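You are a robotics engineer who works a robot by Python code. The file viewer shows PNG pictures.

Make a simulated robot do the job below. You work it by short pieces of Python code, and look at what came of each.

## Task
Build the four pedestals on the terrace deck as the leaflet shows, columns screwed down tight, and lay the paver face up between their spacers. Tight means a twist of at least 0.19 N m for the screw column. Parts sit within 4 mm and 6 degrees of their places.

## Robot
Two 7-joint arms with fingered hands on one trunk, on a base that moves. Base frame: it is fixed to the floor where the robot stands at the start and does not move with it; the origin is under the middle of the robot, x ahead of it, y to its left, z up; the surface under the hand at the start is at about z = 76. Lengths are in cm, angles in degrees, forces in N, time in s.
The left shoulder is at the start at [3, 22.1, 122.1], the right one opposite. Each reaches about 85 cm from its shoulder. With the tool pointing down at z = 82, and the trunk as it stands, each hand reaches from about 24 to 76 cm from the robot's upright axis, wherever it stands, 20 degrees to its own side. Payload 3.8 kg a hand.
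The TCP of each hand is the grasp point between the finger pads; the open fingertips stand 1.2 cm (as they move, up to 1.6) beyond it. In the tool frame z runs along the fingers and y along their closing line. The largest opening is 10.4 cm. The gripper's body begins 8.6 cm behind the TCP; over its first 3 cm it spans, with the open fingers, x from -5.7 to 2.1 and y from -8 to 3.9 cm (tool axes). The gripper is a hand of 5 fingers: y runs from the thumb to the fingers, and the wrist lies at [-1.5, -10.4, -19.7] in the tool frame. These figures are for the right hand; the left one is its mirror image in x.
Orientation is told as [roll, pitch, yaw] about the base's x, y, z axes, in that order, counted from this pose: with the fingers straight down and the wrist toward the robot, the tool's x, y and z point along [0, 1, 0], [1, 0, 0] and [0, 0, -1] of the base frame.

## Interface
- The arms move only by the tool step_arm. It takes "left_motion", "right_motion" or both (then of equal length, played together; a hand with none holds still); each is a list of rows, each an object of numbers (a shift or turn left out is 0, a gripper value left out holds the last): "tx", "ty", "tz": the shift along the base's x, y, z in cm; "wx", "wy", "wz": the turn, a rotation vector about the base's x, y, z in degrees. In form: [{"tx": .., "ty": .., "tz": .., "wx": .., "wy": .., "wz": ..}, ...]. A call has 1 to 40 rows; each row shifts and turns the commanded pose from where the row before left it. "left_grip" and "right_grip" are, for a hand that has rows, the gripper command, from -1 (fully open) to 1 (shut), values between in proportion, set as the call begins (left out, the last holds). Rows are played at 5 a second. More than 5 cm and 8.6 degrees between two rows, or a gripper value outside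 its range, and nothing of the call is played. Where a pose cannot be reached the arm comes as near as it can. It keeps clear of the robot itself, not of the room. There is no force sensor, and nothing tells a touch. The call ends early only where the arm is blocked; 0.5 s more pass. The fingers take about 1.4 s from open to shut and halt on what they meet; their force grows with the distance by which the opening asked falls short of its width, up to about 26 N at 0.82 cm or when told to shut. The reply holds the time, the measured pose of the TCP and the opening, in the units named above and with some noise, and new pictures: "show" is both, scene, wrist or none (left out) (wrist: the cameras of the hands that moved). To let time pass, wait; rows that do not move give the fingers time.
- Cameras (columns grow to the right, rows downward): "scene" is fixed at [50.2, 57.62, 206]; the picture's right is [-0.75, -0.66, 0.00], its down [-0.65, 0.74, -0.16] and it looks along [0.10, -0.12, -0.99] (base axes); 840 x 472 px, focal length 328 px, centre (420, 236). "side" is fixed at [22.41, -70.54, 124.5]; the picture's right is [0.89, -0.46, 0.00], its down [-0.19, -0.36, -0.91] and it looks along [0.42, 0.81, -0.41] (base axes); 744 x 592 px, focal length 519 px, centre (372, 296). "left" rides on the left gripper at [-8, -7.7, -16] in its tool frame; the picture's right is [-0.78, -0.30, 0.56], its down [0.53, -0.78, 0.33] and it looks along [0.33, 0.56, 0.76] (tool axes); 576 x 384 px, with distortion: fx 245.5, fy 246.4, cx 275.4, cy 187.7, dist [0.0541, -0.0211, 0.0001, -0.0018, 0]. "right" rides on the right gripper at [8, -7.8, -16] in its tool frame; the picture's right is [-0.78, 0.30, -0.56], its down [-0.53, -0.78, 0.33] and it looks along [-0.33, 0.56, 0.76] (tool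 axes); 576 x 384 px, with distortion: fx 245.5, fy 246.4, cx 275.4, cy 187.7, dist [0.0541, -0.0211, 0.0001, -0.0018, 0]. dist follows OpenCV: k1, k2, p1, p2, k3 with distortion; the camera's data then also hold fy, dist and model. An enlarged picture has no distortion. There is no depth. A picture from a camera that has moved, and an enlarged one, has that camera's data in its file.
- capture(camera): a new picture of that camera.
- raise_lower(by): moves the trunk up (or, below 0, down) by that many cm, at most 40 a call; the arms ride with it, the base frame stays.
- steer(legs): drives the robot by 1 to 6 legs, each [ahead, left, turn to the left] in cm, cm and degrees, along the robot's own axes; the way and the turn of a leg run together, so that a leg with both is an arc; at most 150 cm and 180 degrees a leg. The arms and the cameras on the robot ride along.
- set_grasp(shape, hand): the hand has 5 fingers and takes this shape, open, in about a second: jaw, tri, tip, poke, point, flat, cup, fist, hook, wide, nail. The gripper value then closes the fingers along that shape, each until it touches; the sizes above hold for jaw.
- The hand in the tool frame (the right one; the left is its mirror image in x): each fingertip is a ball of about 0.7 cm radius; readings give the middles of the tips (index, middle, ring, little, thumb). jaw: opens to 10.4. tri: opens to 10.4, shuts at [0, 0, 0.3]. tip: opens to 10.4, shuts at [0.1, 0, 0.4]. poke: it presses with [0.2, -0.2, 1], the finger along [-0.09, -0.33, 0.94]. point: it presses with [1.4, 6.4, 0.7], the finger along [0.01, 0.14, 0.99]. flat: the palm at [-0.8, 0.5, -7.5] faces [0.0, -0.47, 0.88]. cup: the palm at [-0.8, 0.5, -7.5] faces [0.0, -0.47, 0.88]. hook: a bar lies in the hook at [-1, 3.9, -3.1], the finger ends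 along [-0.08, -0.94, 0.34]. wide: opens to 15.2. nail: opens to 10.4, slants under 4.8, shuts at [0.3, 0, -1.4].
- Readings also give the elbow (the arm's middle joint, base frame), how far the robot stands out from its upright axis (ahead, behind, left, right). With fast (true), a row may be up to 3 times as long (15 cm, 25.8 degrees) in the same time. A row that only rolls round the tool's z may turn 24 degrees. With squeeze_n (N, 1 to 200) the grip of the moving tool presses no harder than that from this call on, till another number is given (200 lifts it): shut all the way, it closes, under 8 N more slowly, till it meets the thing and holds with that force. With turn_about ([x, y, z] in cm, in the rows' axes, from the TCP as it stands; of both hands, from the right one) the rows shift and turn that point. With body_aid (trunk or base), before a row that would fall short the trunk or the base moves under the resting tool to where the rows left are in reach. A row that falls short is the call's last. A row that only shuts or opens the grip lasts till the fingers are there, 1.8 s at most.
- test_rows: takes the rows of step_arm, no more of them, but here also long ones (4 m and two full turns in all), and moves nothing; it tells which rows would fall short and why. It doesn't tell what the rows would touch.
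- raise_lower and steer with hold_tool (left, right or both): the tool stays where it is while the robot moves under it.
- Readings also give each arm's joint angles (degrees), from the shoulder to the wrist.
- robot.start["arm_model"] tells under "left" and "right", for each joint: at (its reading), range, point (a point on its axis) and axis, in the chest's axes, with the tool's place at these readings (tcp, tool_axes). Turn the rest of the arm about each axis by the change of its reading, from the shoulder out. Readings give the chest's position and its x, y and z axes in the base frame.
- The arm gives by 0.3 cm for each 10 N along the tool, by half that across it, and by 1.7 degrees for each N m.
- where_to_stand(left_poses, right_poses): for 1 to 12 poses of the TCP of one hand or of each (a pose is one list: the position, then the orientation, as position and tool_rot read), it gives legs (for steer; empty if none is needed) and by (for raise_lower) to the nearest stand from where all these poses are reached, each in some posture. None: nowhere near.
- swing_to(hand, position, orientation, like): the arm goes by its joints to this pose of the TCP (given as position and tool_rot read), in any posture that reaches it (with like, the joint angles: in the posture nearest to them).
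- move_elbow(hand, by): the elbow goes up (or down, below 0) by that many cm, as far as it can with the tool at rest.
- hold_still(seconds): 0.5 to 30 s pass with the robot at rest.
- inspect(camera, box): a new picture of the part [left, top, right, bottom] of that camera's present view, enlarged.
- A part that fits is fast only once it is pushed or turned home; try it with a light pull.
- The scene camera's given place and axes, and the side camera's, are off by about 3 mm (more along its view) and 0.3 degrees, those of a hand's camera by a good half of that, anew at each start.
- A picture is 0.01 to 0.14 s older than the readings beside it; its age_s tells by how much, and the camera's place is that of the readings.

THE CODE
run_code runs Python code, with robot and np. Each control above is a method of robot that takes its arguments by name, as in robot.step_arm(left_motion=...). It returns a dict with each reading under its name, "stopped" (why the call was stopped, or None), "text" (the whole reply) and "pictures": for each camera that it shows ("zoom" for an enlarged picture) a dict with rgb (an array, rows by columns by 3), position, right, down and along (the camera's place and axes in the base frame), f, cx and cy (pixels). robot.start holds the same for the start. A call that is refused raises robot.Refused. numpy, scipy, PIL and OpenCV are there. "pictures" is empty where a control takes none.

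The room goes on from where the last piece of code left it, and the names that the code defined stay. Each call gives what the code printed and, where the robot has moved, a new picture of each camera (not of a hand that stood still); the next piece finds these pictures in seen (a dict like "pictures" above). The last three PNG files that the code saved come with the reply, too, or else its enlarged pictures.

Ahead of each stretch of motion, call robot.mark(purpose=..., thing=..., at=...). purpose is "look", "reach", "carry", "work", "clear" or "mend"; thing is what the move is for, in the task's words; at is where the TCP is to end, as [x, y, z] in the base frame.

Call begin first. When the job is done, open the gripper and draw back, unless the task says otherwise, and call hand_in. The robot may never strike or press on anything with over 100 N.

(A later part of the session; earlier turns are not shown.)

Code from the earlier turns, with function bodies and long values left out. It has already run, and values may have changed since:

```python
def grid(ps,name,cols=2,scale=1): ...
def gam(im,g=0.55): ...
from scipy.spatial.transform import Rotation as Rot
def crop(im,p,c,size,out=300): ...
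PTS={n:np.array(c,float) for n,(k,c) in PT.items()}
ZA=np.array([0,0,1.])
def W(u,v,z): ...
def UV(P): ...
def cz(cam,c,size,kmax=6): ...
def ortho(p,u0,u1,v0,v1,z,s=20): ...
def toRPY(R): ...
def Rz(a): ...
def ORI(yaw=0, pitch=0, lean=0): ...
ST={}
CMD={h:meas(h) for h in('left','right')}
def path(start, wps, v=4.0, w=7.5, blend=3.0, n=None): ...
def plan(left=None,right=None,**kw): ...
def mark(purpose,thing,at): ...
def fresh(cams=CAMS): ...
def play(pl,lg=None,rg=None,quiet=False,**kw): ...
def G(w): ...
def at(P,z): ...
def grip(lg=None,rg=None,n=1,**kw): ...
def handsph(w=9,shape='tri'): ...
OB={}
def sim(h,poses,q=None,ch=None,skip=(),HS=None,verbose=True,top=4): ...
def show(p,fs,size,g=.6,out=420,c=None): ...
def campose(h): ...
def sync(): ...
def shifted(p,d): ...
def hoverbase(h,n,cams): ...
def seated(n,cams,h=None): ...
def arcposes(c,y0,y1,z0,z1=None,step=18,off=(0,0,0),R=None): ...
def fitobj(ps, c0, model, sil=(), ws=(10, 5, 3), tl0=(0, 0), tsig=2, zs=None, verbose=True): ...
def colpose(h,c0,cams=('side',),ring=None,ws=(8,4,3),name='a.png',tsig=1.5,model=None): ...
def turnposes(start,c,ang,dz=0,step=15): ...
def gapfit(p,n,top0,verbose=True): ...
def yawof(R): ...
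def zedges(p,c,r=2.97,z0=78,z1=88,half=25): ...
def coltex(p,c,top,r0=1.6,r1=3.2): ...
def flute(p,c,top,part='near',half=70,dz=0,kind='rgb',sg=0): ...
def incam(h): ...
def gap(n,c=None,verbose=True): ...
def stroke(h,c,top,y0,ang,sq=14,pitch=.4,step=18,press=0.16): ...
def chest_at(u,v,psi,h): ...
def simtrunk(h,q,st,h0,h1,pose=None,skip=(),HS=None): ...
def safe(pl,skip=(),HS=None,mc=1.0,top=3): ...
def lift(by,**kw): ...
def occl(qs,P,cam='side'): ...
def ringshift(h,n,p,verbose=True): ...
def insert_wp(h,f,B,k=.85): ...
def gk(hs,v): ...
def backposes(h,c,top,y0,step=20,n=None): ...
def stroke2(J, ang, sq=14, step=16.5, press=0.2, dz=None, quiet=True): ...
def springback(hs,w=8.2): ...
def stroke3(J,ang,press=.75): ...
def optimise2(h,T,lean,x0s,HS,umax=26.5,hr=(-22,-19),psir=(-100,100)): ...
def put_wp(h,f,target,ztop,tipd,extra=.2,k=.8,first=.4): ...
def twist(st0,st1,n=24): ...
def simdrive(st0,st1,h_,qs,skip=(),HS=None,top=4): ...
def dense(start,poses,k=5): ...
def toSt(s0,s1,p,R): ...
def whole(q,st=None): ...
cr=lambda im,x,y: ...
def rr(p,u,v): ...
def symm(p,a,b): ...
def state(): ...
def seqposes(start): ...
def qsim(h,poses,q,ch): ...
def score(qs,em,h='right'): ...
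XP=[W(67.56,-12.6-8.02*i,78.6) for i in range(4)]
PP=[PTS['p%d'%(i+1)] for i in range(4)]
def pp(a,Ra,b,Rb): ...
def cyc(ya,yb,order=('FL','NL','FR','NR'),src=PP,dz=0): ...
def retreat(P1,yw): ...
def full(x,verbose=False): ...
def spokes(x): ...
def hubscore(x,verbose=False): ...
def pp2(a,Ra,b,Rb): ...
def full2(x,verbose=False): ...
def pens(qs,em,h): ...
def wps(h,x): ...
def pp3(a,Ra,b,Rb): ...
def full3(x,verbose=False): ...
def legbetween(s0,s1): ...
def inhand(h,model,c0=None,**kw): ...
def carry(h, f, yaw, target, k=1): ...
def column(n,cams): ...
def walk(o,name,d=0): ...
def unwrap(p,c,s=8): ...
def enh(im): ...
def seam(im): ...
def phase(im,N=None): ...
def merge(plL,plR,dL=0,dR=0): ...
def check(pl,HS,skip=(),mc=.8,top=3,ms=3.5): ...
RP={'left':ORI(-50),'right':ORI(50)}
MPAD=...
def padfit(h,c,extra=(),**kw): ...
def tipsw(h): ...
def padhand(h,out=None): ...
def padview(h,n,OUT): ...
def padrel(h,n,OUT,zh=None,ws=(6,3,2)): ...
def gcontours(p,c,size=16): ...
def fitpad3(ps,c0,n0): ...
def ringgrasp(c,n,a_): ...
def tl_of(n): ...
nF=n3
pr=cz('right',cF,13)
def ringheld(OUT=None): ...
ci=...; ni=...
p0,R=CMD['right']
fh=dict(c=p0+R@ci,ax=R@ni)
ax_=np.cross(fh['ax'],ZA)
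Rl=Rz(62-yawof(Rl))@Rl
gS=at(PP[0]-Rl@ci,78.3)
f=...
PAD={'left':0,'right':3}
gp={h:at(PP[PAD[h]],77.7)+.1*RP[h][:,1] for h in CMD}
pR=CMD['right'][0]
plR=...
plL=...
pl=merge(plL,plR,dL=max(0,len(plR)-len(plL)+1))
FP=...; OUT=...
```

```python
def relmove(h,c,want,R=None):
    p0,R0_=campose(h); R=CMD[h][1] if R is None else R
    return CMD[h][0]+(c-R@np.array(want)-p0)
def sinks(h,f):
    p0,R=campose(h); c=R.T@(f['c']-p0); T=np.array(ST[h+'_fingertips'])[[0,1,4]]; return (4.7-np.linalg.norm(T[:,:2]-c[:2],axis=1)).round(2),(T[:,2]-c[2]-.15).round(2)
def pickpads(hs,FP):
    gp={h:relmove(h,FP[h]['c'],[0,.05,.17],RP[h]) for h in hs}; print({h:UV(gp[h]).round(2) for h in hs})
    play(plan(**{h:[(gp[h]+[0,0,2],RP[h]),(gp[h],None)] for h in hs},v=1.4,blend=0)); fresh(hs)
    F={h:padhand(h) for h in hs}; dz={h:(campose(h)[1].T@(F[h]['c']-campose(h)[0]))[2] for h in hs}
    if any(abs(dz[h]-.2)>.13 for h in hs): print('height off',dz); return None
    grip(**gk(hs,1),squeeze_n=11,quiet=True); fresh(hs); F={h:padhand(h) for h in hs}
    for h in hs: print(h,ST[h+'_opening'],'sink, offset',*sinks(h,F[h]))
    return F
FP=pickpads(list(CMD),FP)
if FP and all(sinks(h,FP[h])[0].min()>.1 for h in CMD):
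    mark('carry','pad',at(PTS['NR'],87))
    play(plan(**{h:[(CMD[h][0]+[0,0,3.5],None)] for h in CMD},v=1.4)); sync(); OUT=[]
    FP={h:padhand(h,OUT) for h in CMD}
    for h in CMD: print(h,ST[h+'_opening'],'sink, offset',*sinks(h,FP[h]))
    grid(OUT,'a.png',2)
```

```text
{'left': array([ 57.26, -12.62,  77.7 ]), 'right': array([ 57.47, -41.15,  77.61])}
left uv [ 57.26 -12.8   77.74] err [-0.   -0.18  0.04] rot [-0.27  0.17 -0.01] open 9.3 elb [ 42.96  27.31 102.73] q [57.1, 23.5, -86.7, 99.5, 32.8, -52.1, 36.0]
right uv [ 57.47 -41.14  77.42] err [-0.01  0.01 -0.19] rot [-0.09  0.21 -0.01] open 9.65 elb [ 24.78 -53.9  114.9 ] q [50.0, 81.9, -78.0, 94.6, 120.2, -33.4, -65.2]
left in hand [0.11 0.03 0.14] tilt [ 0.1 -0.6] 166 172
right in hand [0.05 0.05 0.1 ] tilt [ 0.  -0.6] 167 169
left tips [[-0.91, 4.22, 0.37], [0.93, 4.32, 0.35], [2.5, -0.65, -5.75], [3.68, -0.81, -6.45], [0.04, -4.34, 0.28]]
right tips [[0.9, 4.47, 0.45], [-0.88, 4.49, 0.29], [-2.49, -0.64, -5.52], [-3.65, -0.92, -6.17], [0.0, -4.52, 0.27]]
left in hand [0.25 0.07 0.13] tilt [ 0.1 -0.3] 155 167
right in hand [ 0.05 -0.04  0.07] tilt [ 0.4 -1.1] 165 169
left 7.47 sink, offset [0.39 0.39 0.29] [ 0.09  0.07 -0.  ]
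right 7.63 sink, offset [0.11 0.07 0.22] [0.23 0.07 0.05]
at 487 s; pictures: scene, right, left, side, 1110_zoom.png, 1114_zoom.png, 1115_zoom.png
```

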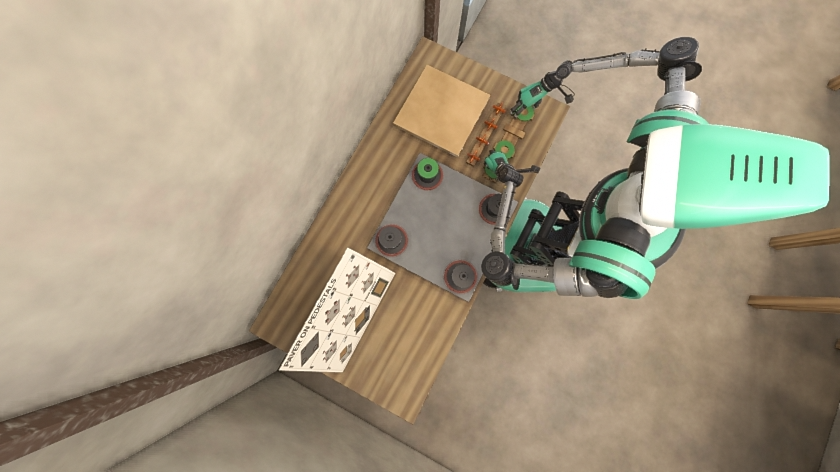

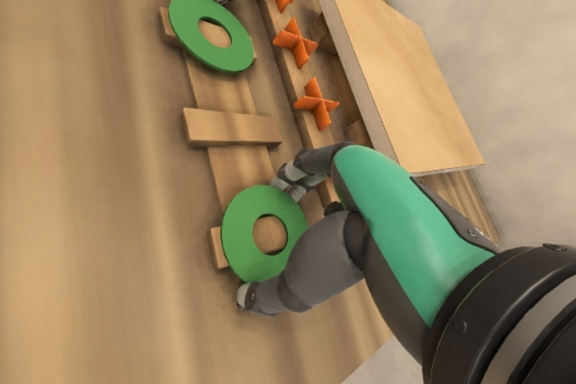

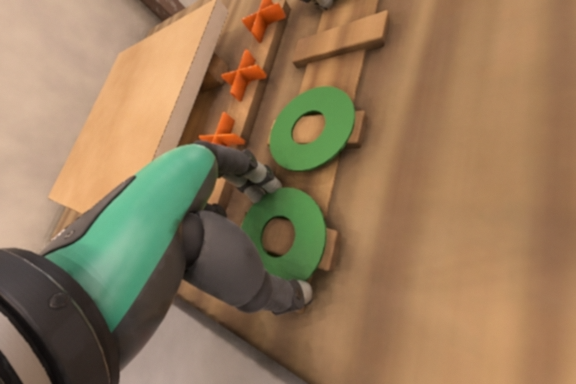

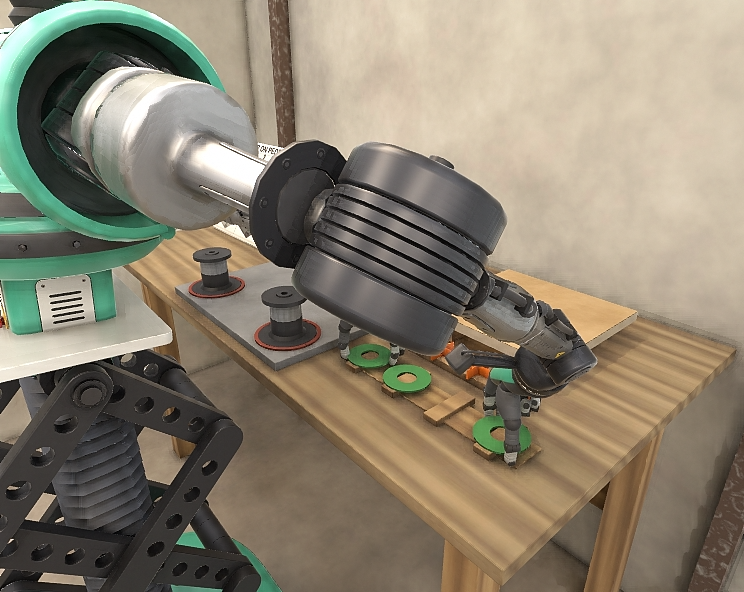

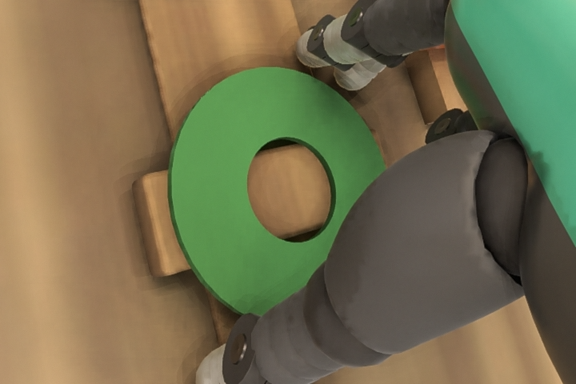

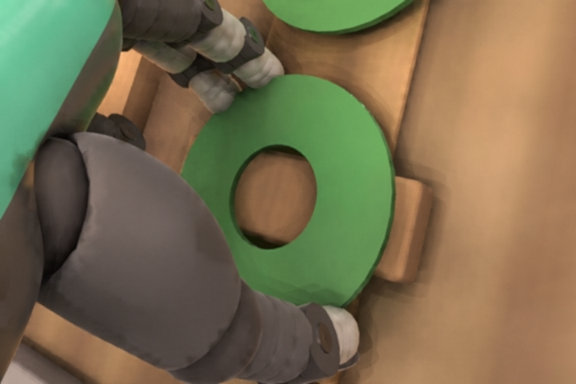

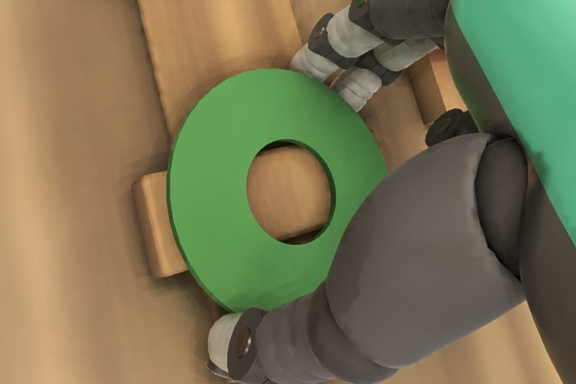

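```python
mark('carry','pad',at(PTS['NR'],87))
play(plan(**{h:[(CMD[h][0]+[0,0,2.2],None)] for h in CMD},v=.9),lg=1,rg=1); sync(); OUT=[]
FP={h:padhand(h,OUT) for h in CMD}
for h in CMD: print(h,ST[h+'_opening'],'sink, offset',*sinks(h,FP[h]),ST[h+'_fingertips'])
grid(OUT,'a.png',2)
```

```text
left uv [ 57.44 -12.63  79.86] err [ 0.17 -0.02 -0.04] rot [-0.27  0.17 -0.01] open 7.32 elb [ 43.25  27.95 103.25] q [59.4, 24.2, -86.3, 102.3, 34.7, -54.4, 36.7]
right uv [ 57.37 -41.08  79.68] err [-0.11  0.06 -0.13] rot [-0.18  0.41 -0.11] open 4.24 elb [ 23.54 -54.02 115.95] q [51.3, 84.6, -76.9, 97.8, 118.5, -35.1, -62.0]
left in hand [0.58 0.05 0.2 ] tilt [0.  0.5] 152 165
right in hand [0.   0.39 1.18] tilt [ 2.1 -3.5] 40 64
left 7.32 sink, offset [0.46 0.41 0.28] [ 0.05  0.   -0.07] [[-0.87, 4.03, 0.4], [0.93, 4.32, 0.35], [2.49, -0.48, -6.5], [3.69, -0.61, -6.99], [0.04, -4.34, 0.28]]
right 4.24 sink, offset [2.13 2.13 2.15] [-0.93 -1.02 -1.12] [[0.84, 2.82, 0.4], [-0.92, 2.79, 0.31], [-2.47, -0.63, -6.25], [-3.64, -0.63, -6.76], [0.13, -2.16, 0.21]]
at 489 s; pictures: scene, right, left, side, a.png
```

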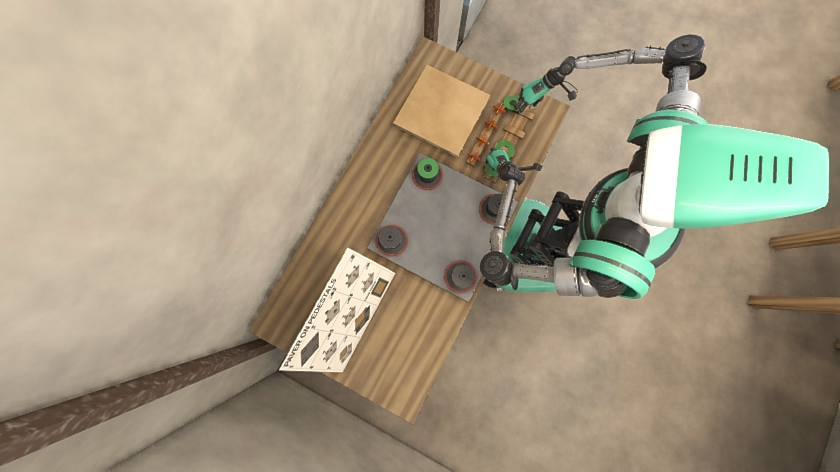

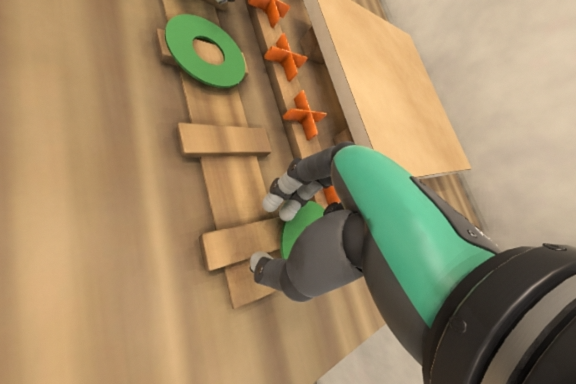

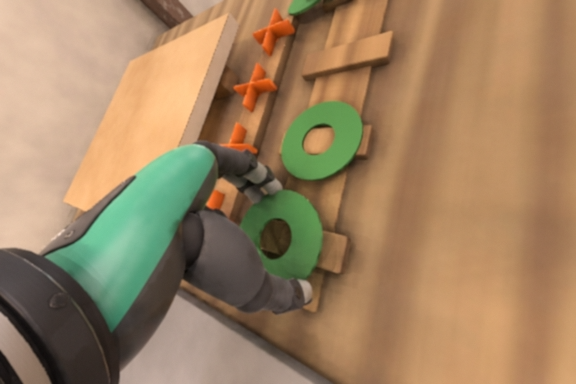

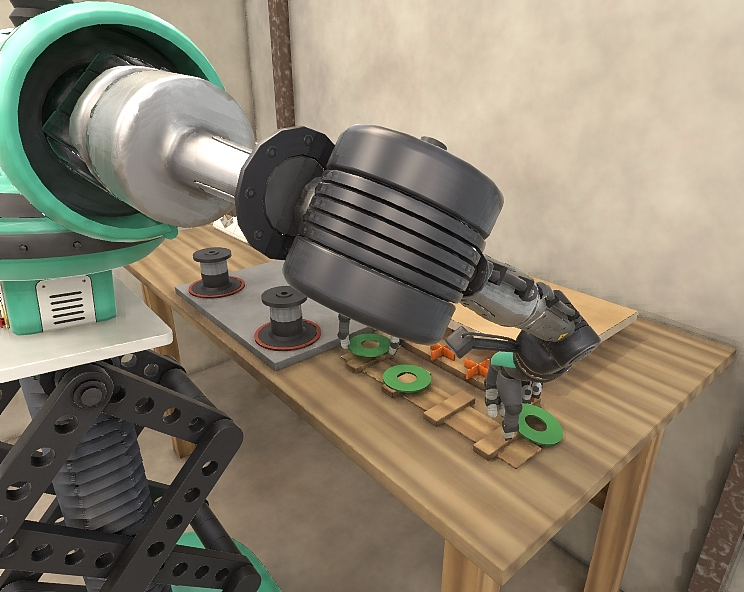

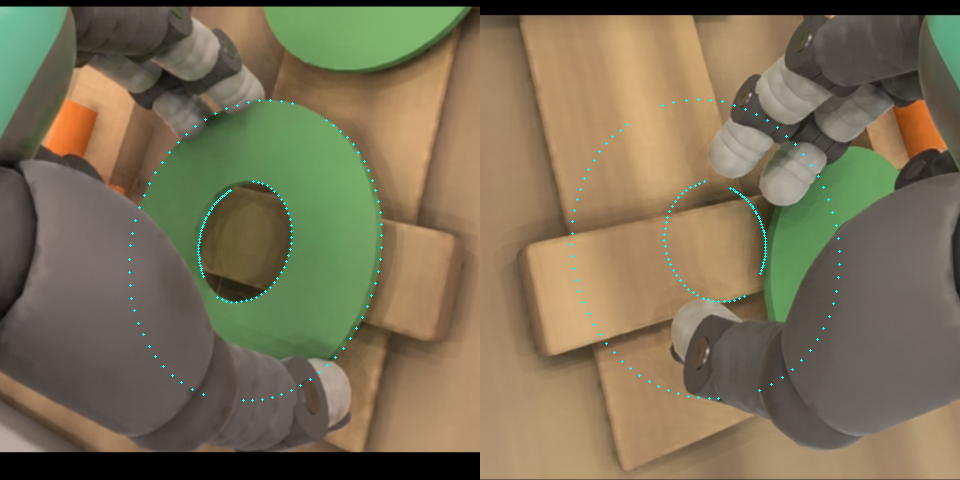

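```python
mark('mend','pad',at(CMD['left'][0],77.75))
p0,R=CMD['left']; zc=campose('left')[0][2]
play({'left':[(at(p0,78.5),R),(at(p0,77.78),R)]},squeeze_n=4); fresh(('left',)); f=padhand('left')
grip(lg=G(9.5)); fresh(('left',)); OUT=[]; f=padhand('left',OUT)
cF=W(64,-42,78); PF=[cz('side',cF,14),cz('scene',cF,14)]
grid(OUT+[gam(crop(p['rgb'],p,cF,18,480),.8) for p in PF],'a.png',3); print(ST['right_opening'])
```

```text
left uv [ 57.43 -12.69  77.73] err [ 0.07 -0.08 -0.05] rot [ 0.04  0.11 -0.01] open 7.19 elb [ 43.05  27.7  102.7 ] q [57.8, 23.5, -87.0, 99.6, 33.2, -52.1, 36.2]
left in hand [0.58 0.04 0.16] tilt [-0.2  0.9] 152 163
left uv [ 57.43 -12.69  77.76] err [ 0.07 -0.08 -0.02] rot [-0.03  0.04 -0.01] open 9.36 elb [ 43.05  27.7  102.7 ] q [57.8, 23.5, -87.0, 99.6, 33.2, -52.1, 36.3]
left tips [[-0.89, 5.39, 0.4], [0.96, 5.37, 0.44], [2.51, -0.81, -5.71], [3.55, -0.85, -6.43], [0.02, -5.47, 0.31]]
left in hand [0.56 0.04 0.28] tilt [ 0.1 -0.4] 161 165
0.0
at 491 s; pictures: scene, right, left, side, a.png
```

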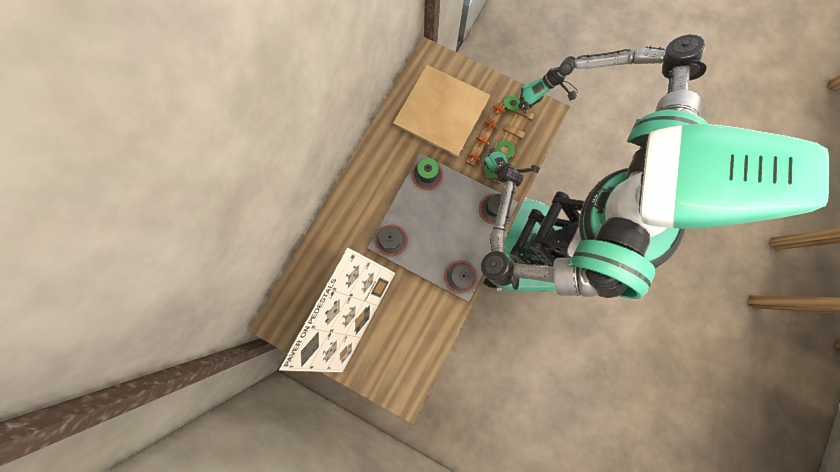

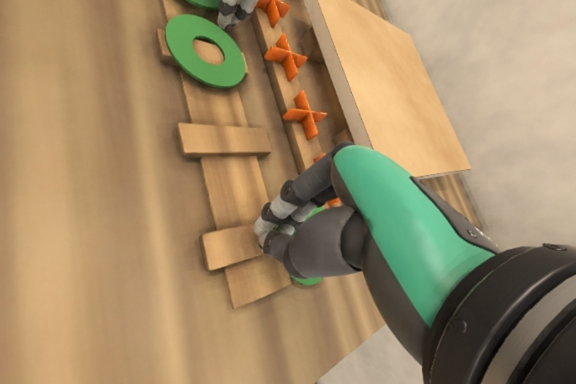

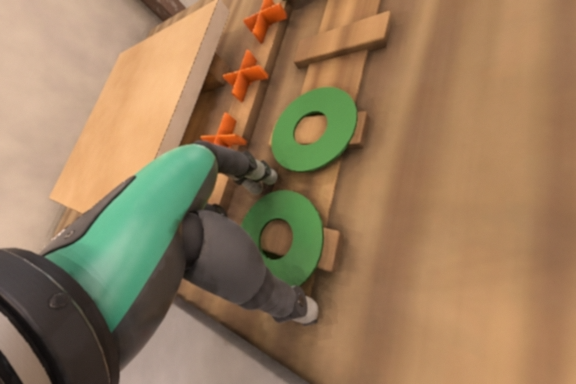

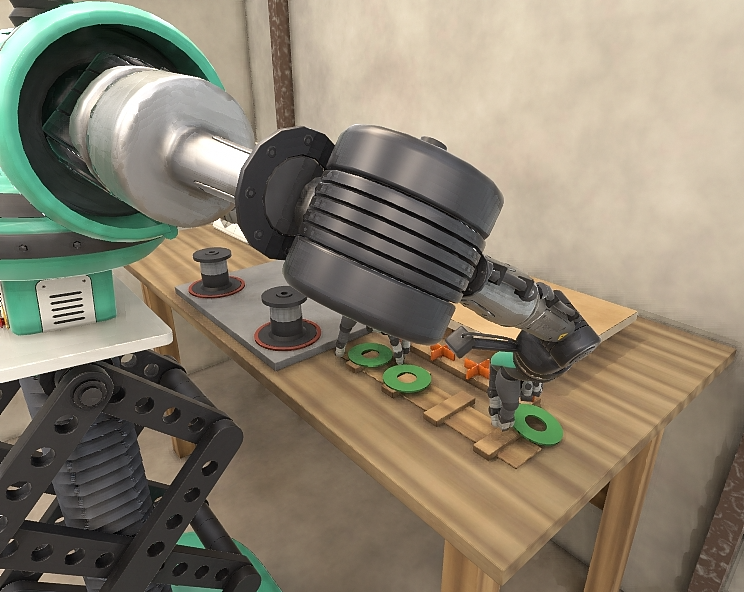

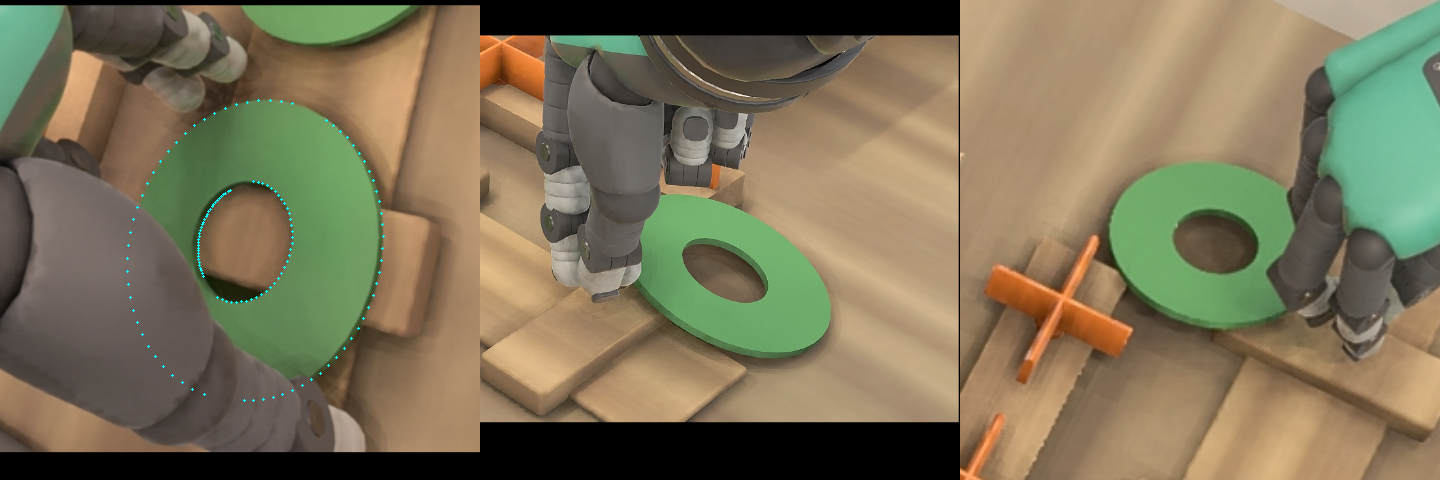

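```python
FP={'left':f}
PF=[cz('side',W(63,-44,77.5),14),cz('scene',W(63,-44,77.5),14)]
def fitpad4(ps,c0,n0):
    # as fitpad3, with occluded stretches down-weighted
    out=None
    for k in range(2): c0,n0=fitpad3(ps,c0,n0)
    return c0,n0
cF,nF=fitpad4(PF,W(63.3,-44.4,77.3),W(0,-.3,.95))
e1=np.cross(ZA,nF); e1/=np.linalg.norm(e1); e2=np.cross(nF,e1); print('level dir',UV(e1).round(2),'uphill',UV(e2).round(2))
for a_ in range(0,360,30): d=np.cos(np.radians(a_))*e1+np.sin(np.radians(a_))*e2; print(a_,UV(cF-.15*nF+4.6*d).round(1),UV(cF-.15*nF+1.0*d).round(1),round(np.degrees(np.arctan2(*UV(d)[[1,0]]))))
M4=[(0,4,'all','g',0),(0,1.63,'all','g',0)]
grid([show(p,[dict(c=cF,tl=tl_of(nF),model=M4)],14,g=.8,out=520) for p in PF]+[gam(ortho(cz('scene',W(65,-42,77),22),55,75,-52,-32,77.3,s=26),.8)],'a.png',3)
```

```text
c [ 63.42 -42.69  77.33] n [ 0.1  -0.23  0.97] tilt 14.6 rms 0.021
c [ 63.42 -42.69  77.33] n [ 0.1  -0.23  0.97] tilt 14.6 rms 0.021
level dir [ 0.92  0.4  -0.  ] uphill [-0.38  0.89  0.25]
0 [ 67.6 -40.8  77.2] [ 64.3 -42.3  77.2] 23
30 [ 66.2 -39.   77.8] [ 64.  -41.9  77.3] 52
60 [ 64.  -38.2  78.2] [ 63.5 -41.7  77.4] 82
90 [ 61.6 -38.6  78.3] [ 63.  -41.8  77.4] 113
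120 [ 59.8 -40.   78.2] [ 62.6 -42.1  77.4] 144
150 [ 58.9 -42.2  77.8] [ 62.4 -42.6  77.3] 174
180 [ 59.2 -44.5  77.2] [ 62.5 -43.   77.2] -157
210 [ 60.6 -46.3  76.6] [ 62.8 -43.4  77.1] -128
240 [ 62.8 -47.1  76.2] [ 63.3 -43.6  77. ] -98
270 [ 65.2 -46.7  76. ] [ 63.8 -43.5  76.9] -67
300 [ 67.  -45.3  76.2] [ 64.2 -43.2  77. ] -36
330 [ 67.9 -43.1  76.6] [ 64.4 -42.8  77.1] -6
at 491 s; pictures: a.png
```

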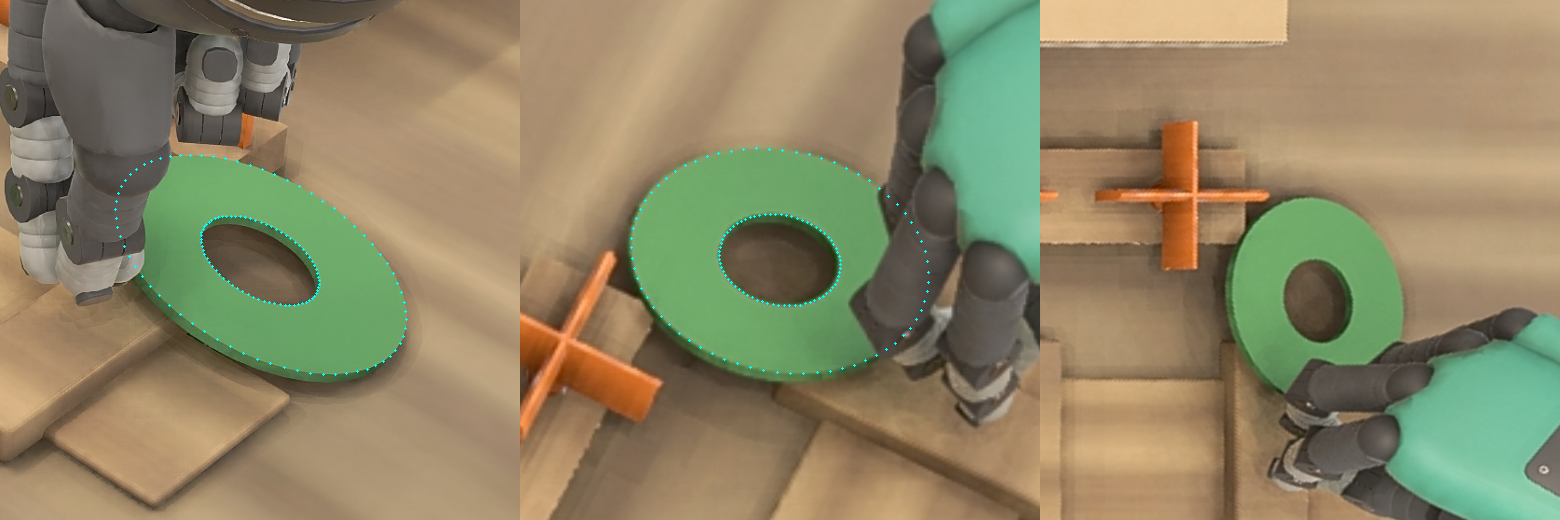

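```python
sync(); pR=CMD['right'][0]
if 'p4' in OB: del OB['p4']
for a_ in (62,68,75,82):
    gF,RF=ringgrasp(cF,nF,a_); print(a_,UV(gF).round(1),round(yawof(RF)),[UV(gF+RF@np.array(t_)).round(1) for t_ in([.85,2.6,.4],[-.87,2.6,.4])])
    q=sim('right',dense(CMD['right'],[(pR+[0,0,3],CMD['right'][1]),(gF+3.5*nF,RF),(gF,RF)],8),HS=handsph(3.6),top=4); print(sim.last['mg'].round(0))
```

```text
62 [ 63.7 -40.   78.2] 84 [array([ 63.1, -37.4,  78.5]), array([ 64.8, -37.5,  78.2])]
right err 0.0 q [  60.   48.  -72.   39.  131.  -86. -108.] margin 27 j6 el [ 38. -45. 108.] [('x4', (-0.6, 37, 22)), ('paver', (3.4, 43, 22)), ('table', (5.1, 27, 23)), ('x3', (5.4, 36, 23))]
[107.  60.  70.  37.  32.  28.  64.]
68 [ 63.4 -40.   78.2] 91 [array([ 62.5, -37.4,  78.5]), array([ 64.2, -37.4,  78.3])]
right err 0.0 q [  62.   45.  -72.   34.  129.  -91. -114.] margin 23 j6 el [ 39. -44. 108.] [('x4', (-0.1, 37, 21)), ('paver', (4.0, 43, 22)), ('table', (5.1, 27, 23)), ('x3', (5.5, 36, 23))]
[106.  60.  70.  32.  33.  23.  58.]
75 [ 63.1 -40.1  78.2] 98 [array([ 61.9, -37.6,  78.5]), array([ 63.6, -37.3,  78.4])]
right err 0.0 q [  64.   41.  -73.   27.  127.  -96. -121.] margin 17 j6 el [ 40. -43. 108.] [('x4', (0.5, 37, 21)), ('paver', (4.6, 44, 23)), ('table', (5.1, 27, 23)), ('x3', (5.4, 43, 23))]
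[104.  60.  70.  25.  33.  18.  51.]
82 [ 62.7 -40.1  78.2] 105 [array([ 61.2, -37.8,  78.5]), array([ 62.9, -37.4,  78.5])]
right err 0.0 q [  66.   36.  -75.   17.  124. -102. -130.] margin 13 j6 el [ 42. -40. 108.] [('x4', (1.2, 37, 22)), ('table', (5.1, 27, 23)), ('paver', (5.1, 44, 23)), ('x3', (5.2, 43, 23))]
[103.  59.  70.  15.  33.  13.  42.]
at 491 s; pictures: none, as the robot has not moved
```

```python
gF,RF=ringgrasp(cF,nF,71); f=padhand('left'); gL=relmove('left',f['c'],[-.08,0,.2],RP['left'])
plR=path(CMD['right'],[(pR+[0,0,2.6]+W(1,0,0),None),(gF+3.6*nF,RF)],v=[2,2],w=7)
plL=path(CMD['left'],[(gL,RP['left'])],v=.3,blend=0); pl=merge(plL,plR)
mark('mend','fallen pad',gF)
if check(pl,{'left':handsph(9.5),'right':handsph(3.3)},mc=.2,skip=('p1',),top=3):
    play(pl,rg=G(3.3)); sync(); f=padhand('left')
    pr=cz('right',cF,13); c2,n2=fitpad3([pr],cF,nF)
    grid([show(pr,[dict(c=c2,tl=tl_of(n2),model=M4),dict(c=cF,tl=tl_of(nF),model=M4)],14,g=.8,out=600)],'a.png',1)
```

```text
left in hand [0.56 0.04 0.29] tilt [ 0.1 -0.5] 162 165
left err 0.0 q [ 58.  24. -87.  99.  34. -51.  35.] margin 44 j4 el [ 43.  28. 103.] [('p2', (0.8, 33, 0)), ('x1', (1.4, 43, 7)), ('x2', (2.6, 36, 7))]
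right err 0.0 q [  65.   48.  -72.   37.  128.  -94. -113.] margin 20 j6 el [ 38. -45. 109.] [('x4', (2.2, 37, 19)), ('paver', (5.0, 44, 19)), ('x3', (7.3, 37, 19))]
rows 10 arms apart 16.2 j6max [-51, -36]
left uv [ 57.76 -12.36  77.64] err [-0.21 -0.11 -0.05] rot [-0.02 -0.28 -0.01] open 9.36 elb [ 42.88  27.57 102.74] q [57.9, 24.0, -87.0, 99.4, 33.2, -51.7, 35.7]
right uv [ 63.47 -40.87  81.7 ] err [-0.16  0.01  0.01] rot [0.19 0.05 0.02] open 3.15 elb [ 38.52 -45.12 109.44] q [65.1, 47.7, -73.3, 36.4, 129.2, -94.1, -113.4]
left in hand [-0.06  0.1   0.23] tilt [-0.1 -0.5] 165 173
Traceback (most recent call last):
  File "code176", line 8, in <module>
    pr=cz('right',cF,13); c2,n2=fitpad3([pr],cF,nF)
                                ~~~~~~~^^^^^^^^^^^^
  File "code164", line 9, in fitpad3
    D=[(p,)+gcontours(p,c0) for p in ps]
            ~~~~~~~~~^^^^^^
  File "code164", line 6, in gcontours
    k=min([i for i in range(len(cs)) if hi[0][i][3]>=0 and len(cs[i])>40],key=lambda i:np.linalg.norm(cs[i][:,0].mean(0)-[u,v]))
ValueError: min() iterable argument is empty
at 494 s; pictures: scene, right, left, side, 1137_zoom.png, 1141_zoom.png, 1142_zoom.png
```

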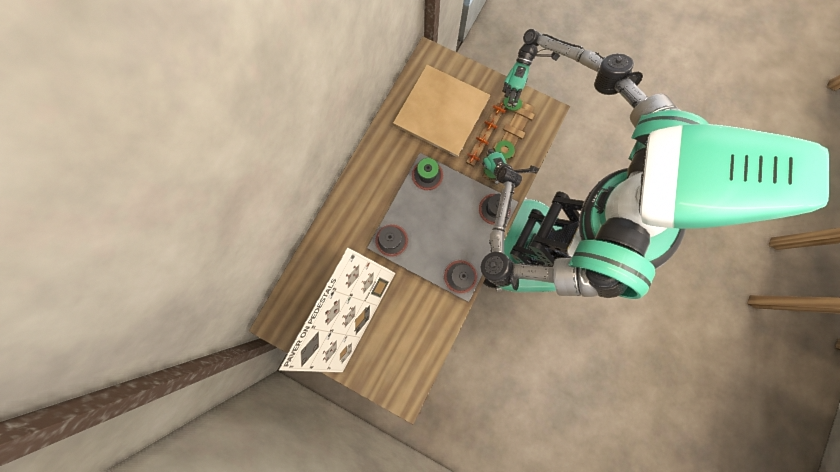

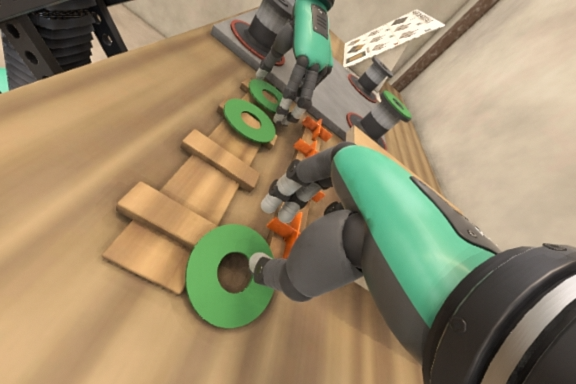

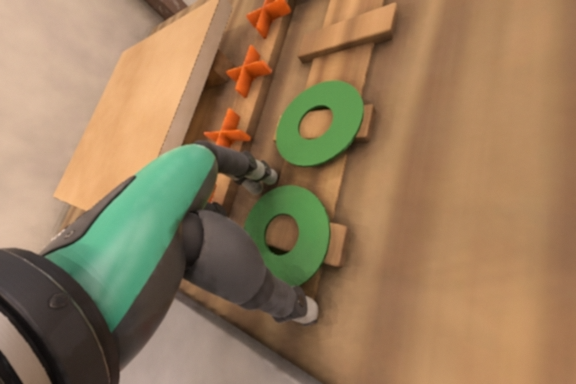

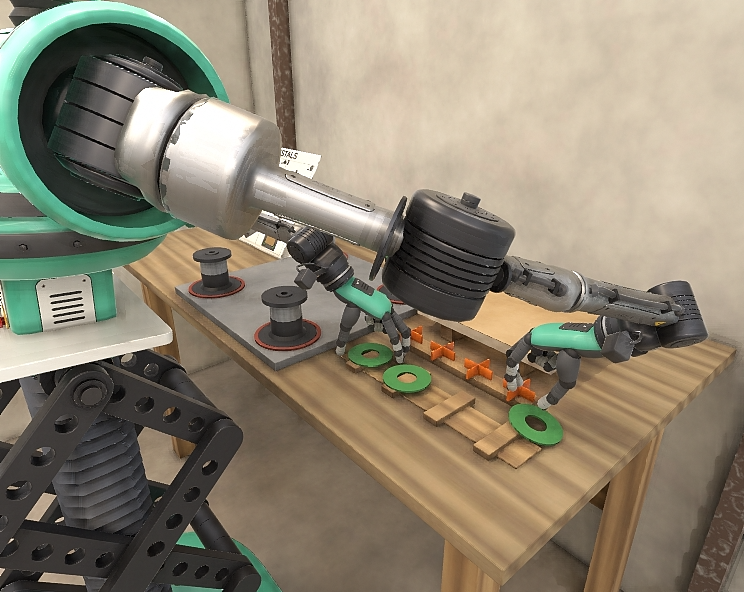

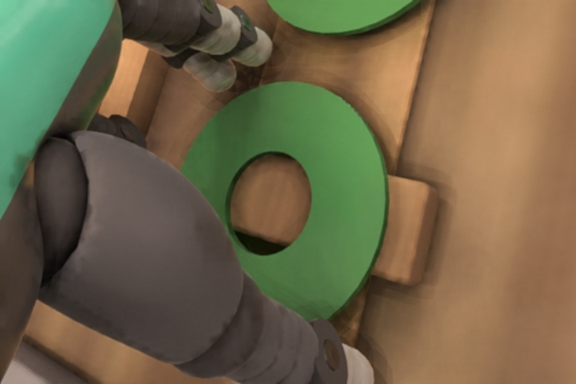

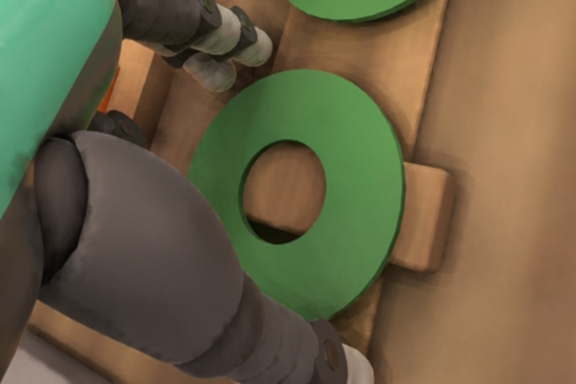

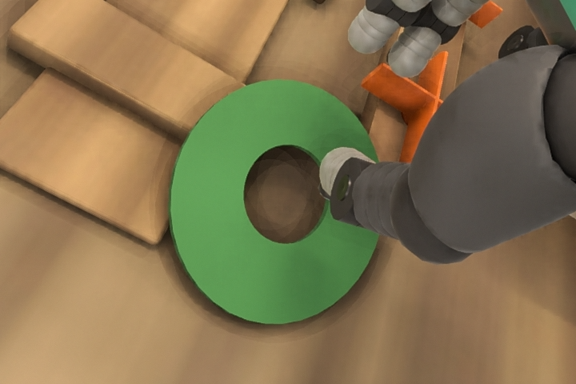

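```python
f=fitobj([pr],cF,MPAD[:3],ws=(12,6,3),tl0=tl_of(nF),tsig=1); print(UV(cF))
gR=relmove('right',f['c'],[0,-2.8,.24],RF); print(UV(gR-gF))
play(plan(right=[(gR+2*nF,RF),(gR,RF)],v=[1,.8],blend=0)); fresh(('right',))
OUT=[]; f,ci,ni=ringheld(OUT); p=cz('side',cF,13); OUT.append(gam(crop(p['rgb'],p,cF+[0,0,1],13,500),.8)); grid(OUT,'a.png',2)
```

```text
uv [ 63.44 -42.67  77.28] tilt [13.07  5.53] inl 134 141
[ 63.42 -42.69  77.33]
[-0.1   0.05 -0.02]
right uv [ 63.15 -39.97  78.11] err [-0.02  0.03 -0.07] rot [ 0.09  0.05 -0.08] open 3.15 elb [ 39.05 -43.7  107.49] q [62.1, 43.9, -72.6, 31.7, 128.4, -92.5, -116.7]
pad in hand [-0.05 -2.86  0.23] [ 0.01  0.01 -1.  ] 126 134 [[0.91, 2.25, 0.42], [-0.84, 2.29, 0.42]] [-0.06, -2.35, 0.39]
at 495 s; pictures: scene, right, side, a.png
```

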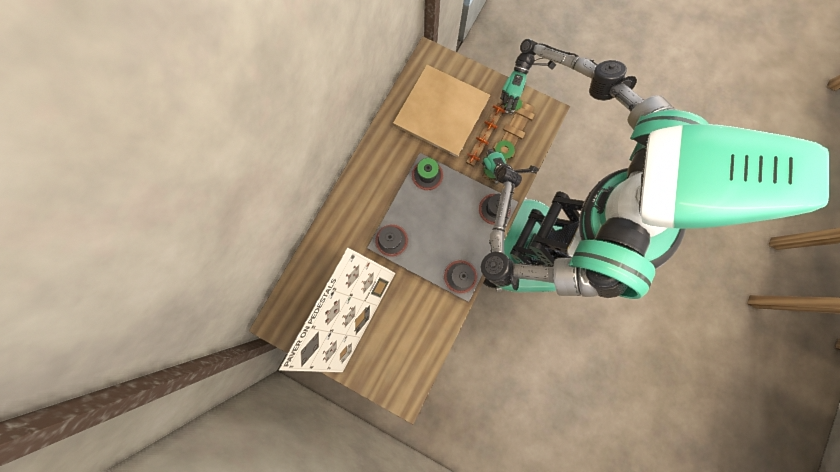

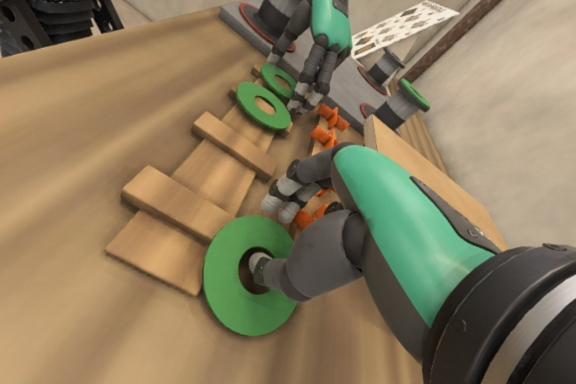

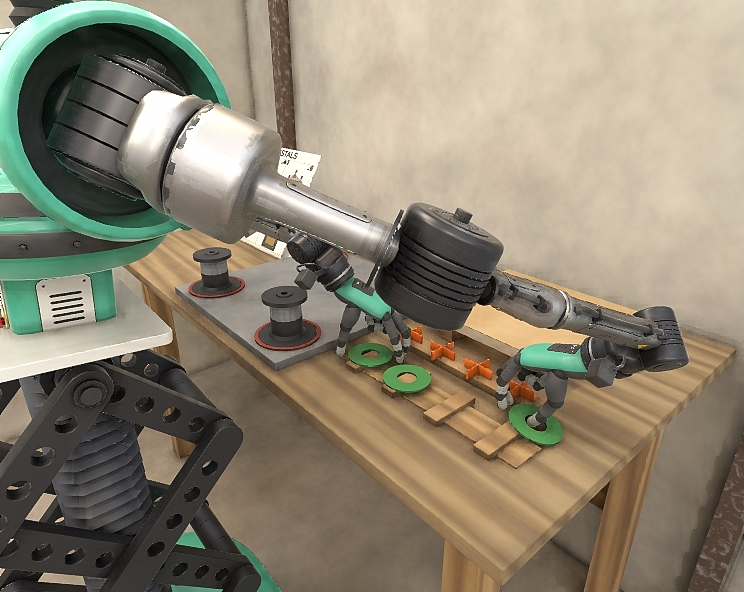

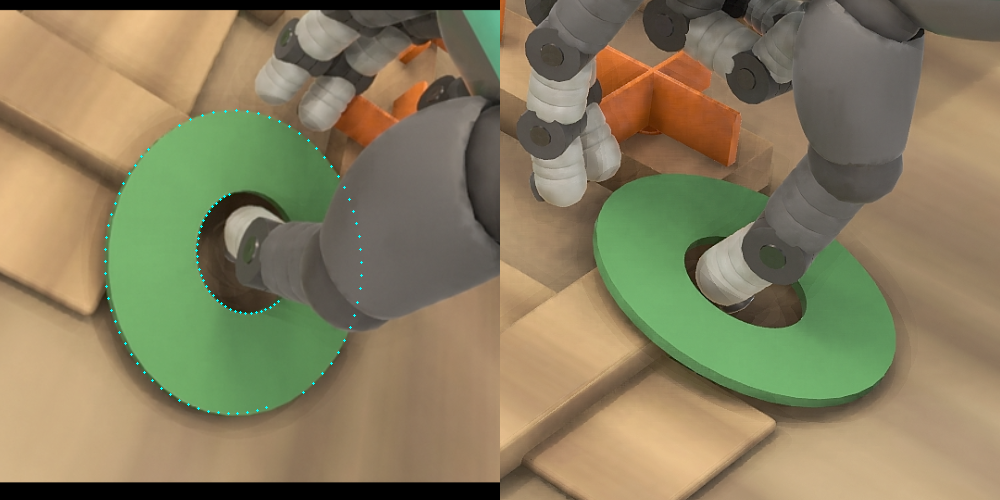

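```python
grip(lg=G(7.7),rg=G(1.8),squeeze_n=9); fresh(('left','right'))
fL=padhand('left'); print(*sinks('left',fL)); f,ci,ni=ringheld()
if sinks('left',fL)[0].min()>-.05 and ni[2]<-.99:
    mark('carry','pad',at(PTS['NR'],87))
    play(plan(left=[(CMD['left'][0]+[0,0,2.0],None)],right=[(CMD['right'][0]+1.2*nF+[0,0,1.4],None)],v=.9)); sync(); OUT=[]
    fL=padhand('left',OUT); print(*sinks('left',fL)); f,ci,ni=ringheld(OUT); grid(OUT,'a.png',2)
```

```text
left uv [ 57.77 -12.38  77.61] err [-0.07 -0.13 -0.01] rot [-0.04  0.02  0.01] open 7.61 elb [ 42.88  27.57 102.74] q [57.8, 24.0, -87.0, 99.3, 33.2, -51.6, 35.7]
right uv [ 63.15 -40.01  78.13] err [-0.02 -0.01 -0.05] rot [ 0.09  0.05 -0.08] open 1.84 elb [ 39.05 -43.7  107.49] q [62.1, 44.0, -72.6, 31.8, 128.4, -92.5, -116.7]
left tips [[-0.91, 4.52, 0.54], [0.95, 4.5, 0.49], [2.49, -0.68, -5.97], [3.68, -0.75, -6.6], [-0.07, -4.3, 0.25]]
right tips [[0.92, 1.58, 0.32], [-0.91, 1.58, 0.4], [-2.52, -0.69, -6.2], [-3.59, -0.69, -6.82], [-0.02, -1.72, 0.33]]
left in hand [-0.04  0.15  0.16] tilt [ 0.5 -0.2] 160 169
[0.25 0.24 0.25] [ 0.23  0.18 -0.06]
pad in hand [-0.17 -2.77  0.21] [ 0.02  0.01 -1.  ] 125 134 [[0.92, 1.58, 0.32], [-0.91, 1.58, 0.4]] [-0.02, -1.72, 0.33]
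left uv [ 57.97 -12.31  79.73] err [ 0.12 -0.06  0.11] rot [-0.04  0.02  0.01] open 7.53 elb [ 42.91  28.18 103.63] q [59.4, 24.6, -85.8, 101.8, 35.0, -54.1, 35.5]
right uv [ 63.56 -40.2   80.62] err [ 0.26  0.08 -0.12] rot [ 0.09  0.05 -0.08] open 2.0 elb [ 38.27 -45.46 109.09] q [65.1, 48.3, -76.5, 38.3, 131.7, -91.7, -113.4]
left in hand [-0.03  0.09  0.15] tilt [-1.2  1. ] 162 170
[0.16 0.27 0.17] [0.06 0.09 0.03]
pad in hand [-0.1  -2.78  0.18] [ 0.06  0.01 -1.  ] 125 134 [[0.84, 1.52, 0.39], [-0.85, 1.76, 0.3]] [-0.02, -1.73, 0.28]
at 498 s; pictures: scene, right, left, side, a.png
```

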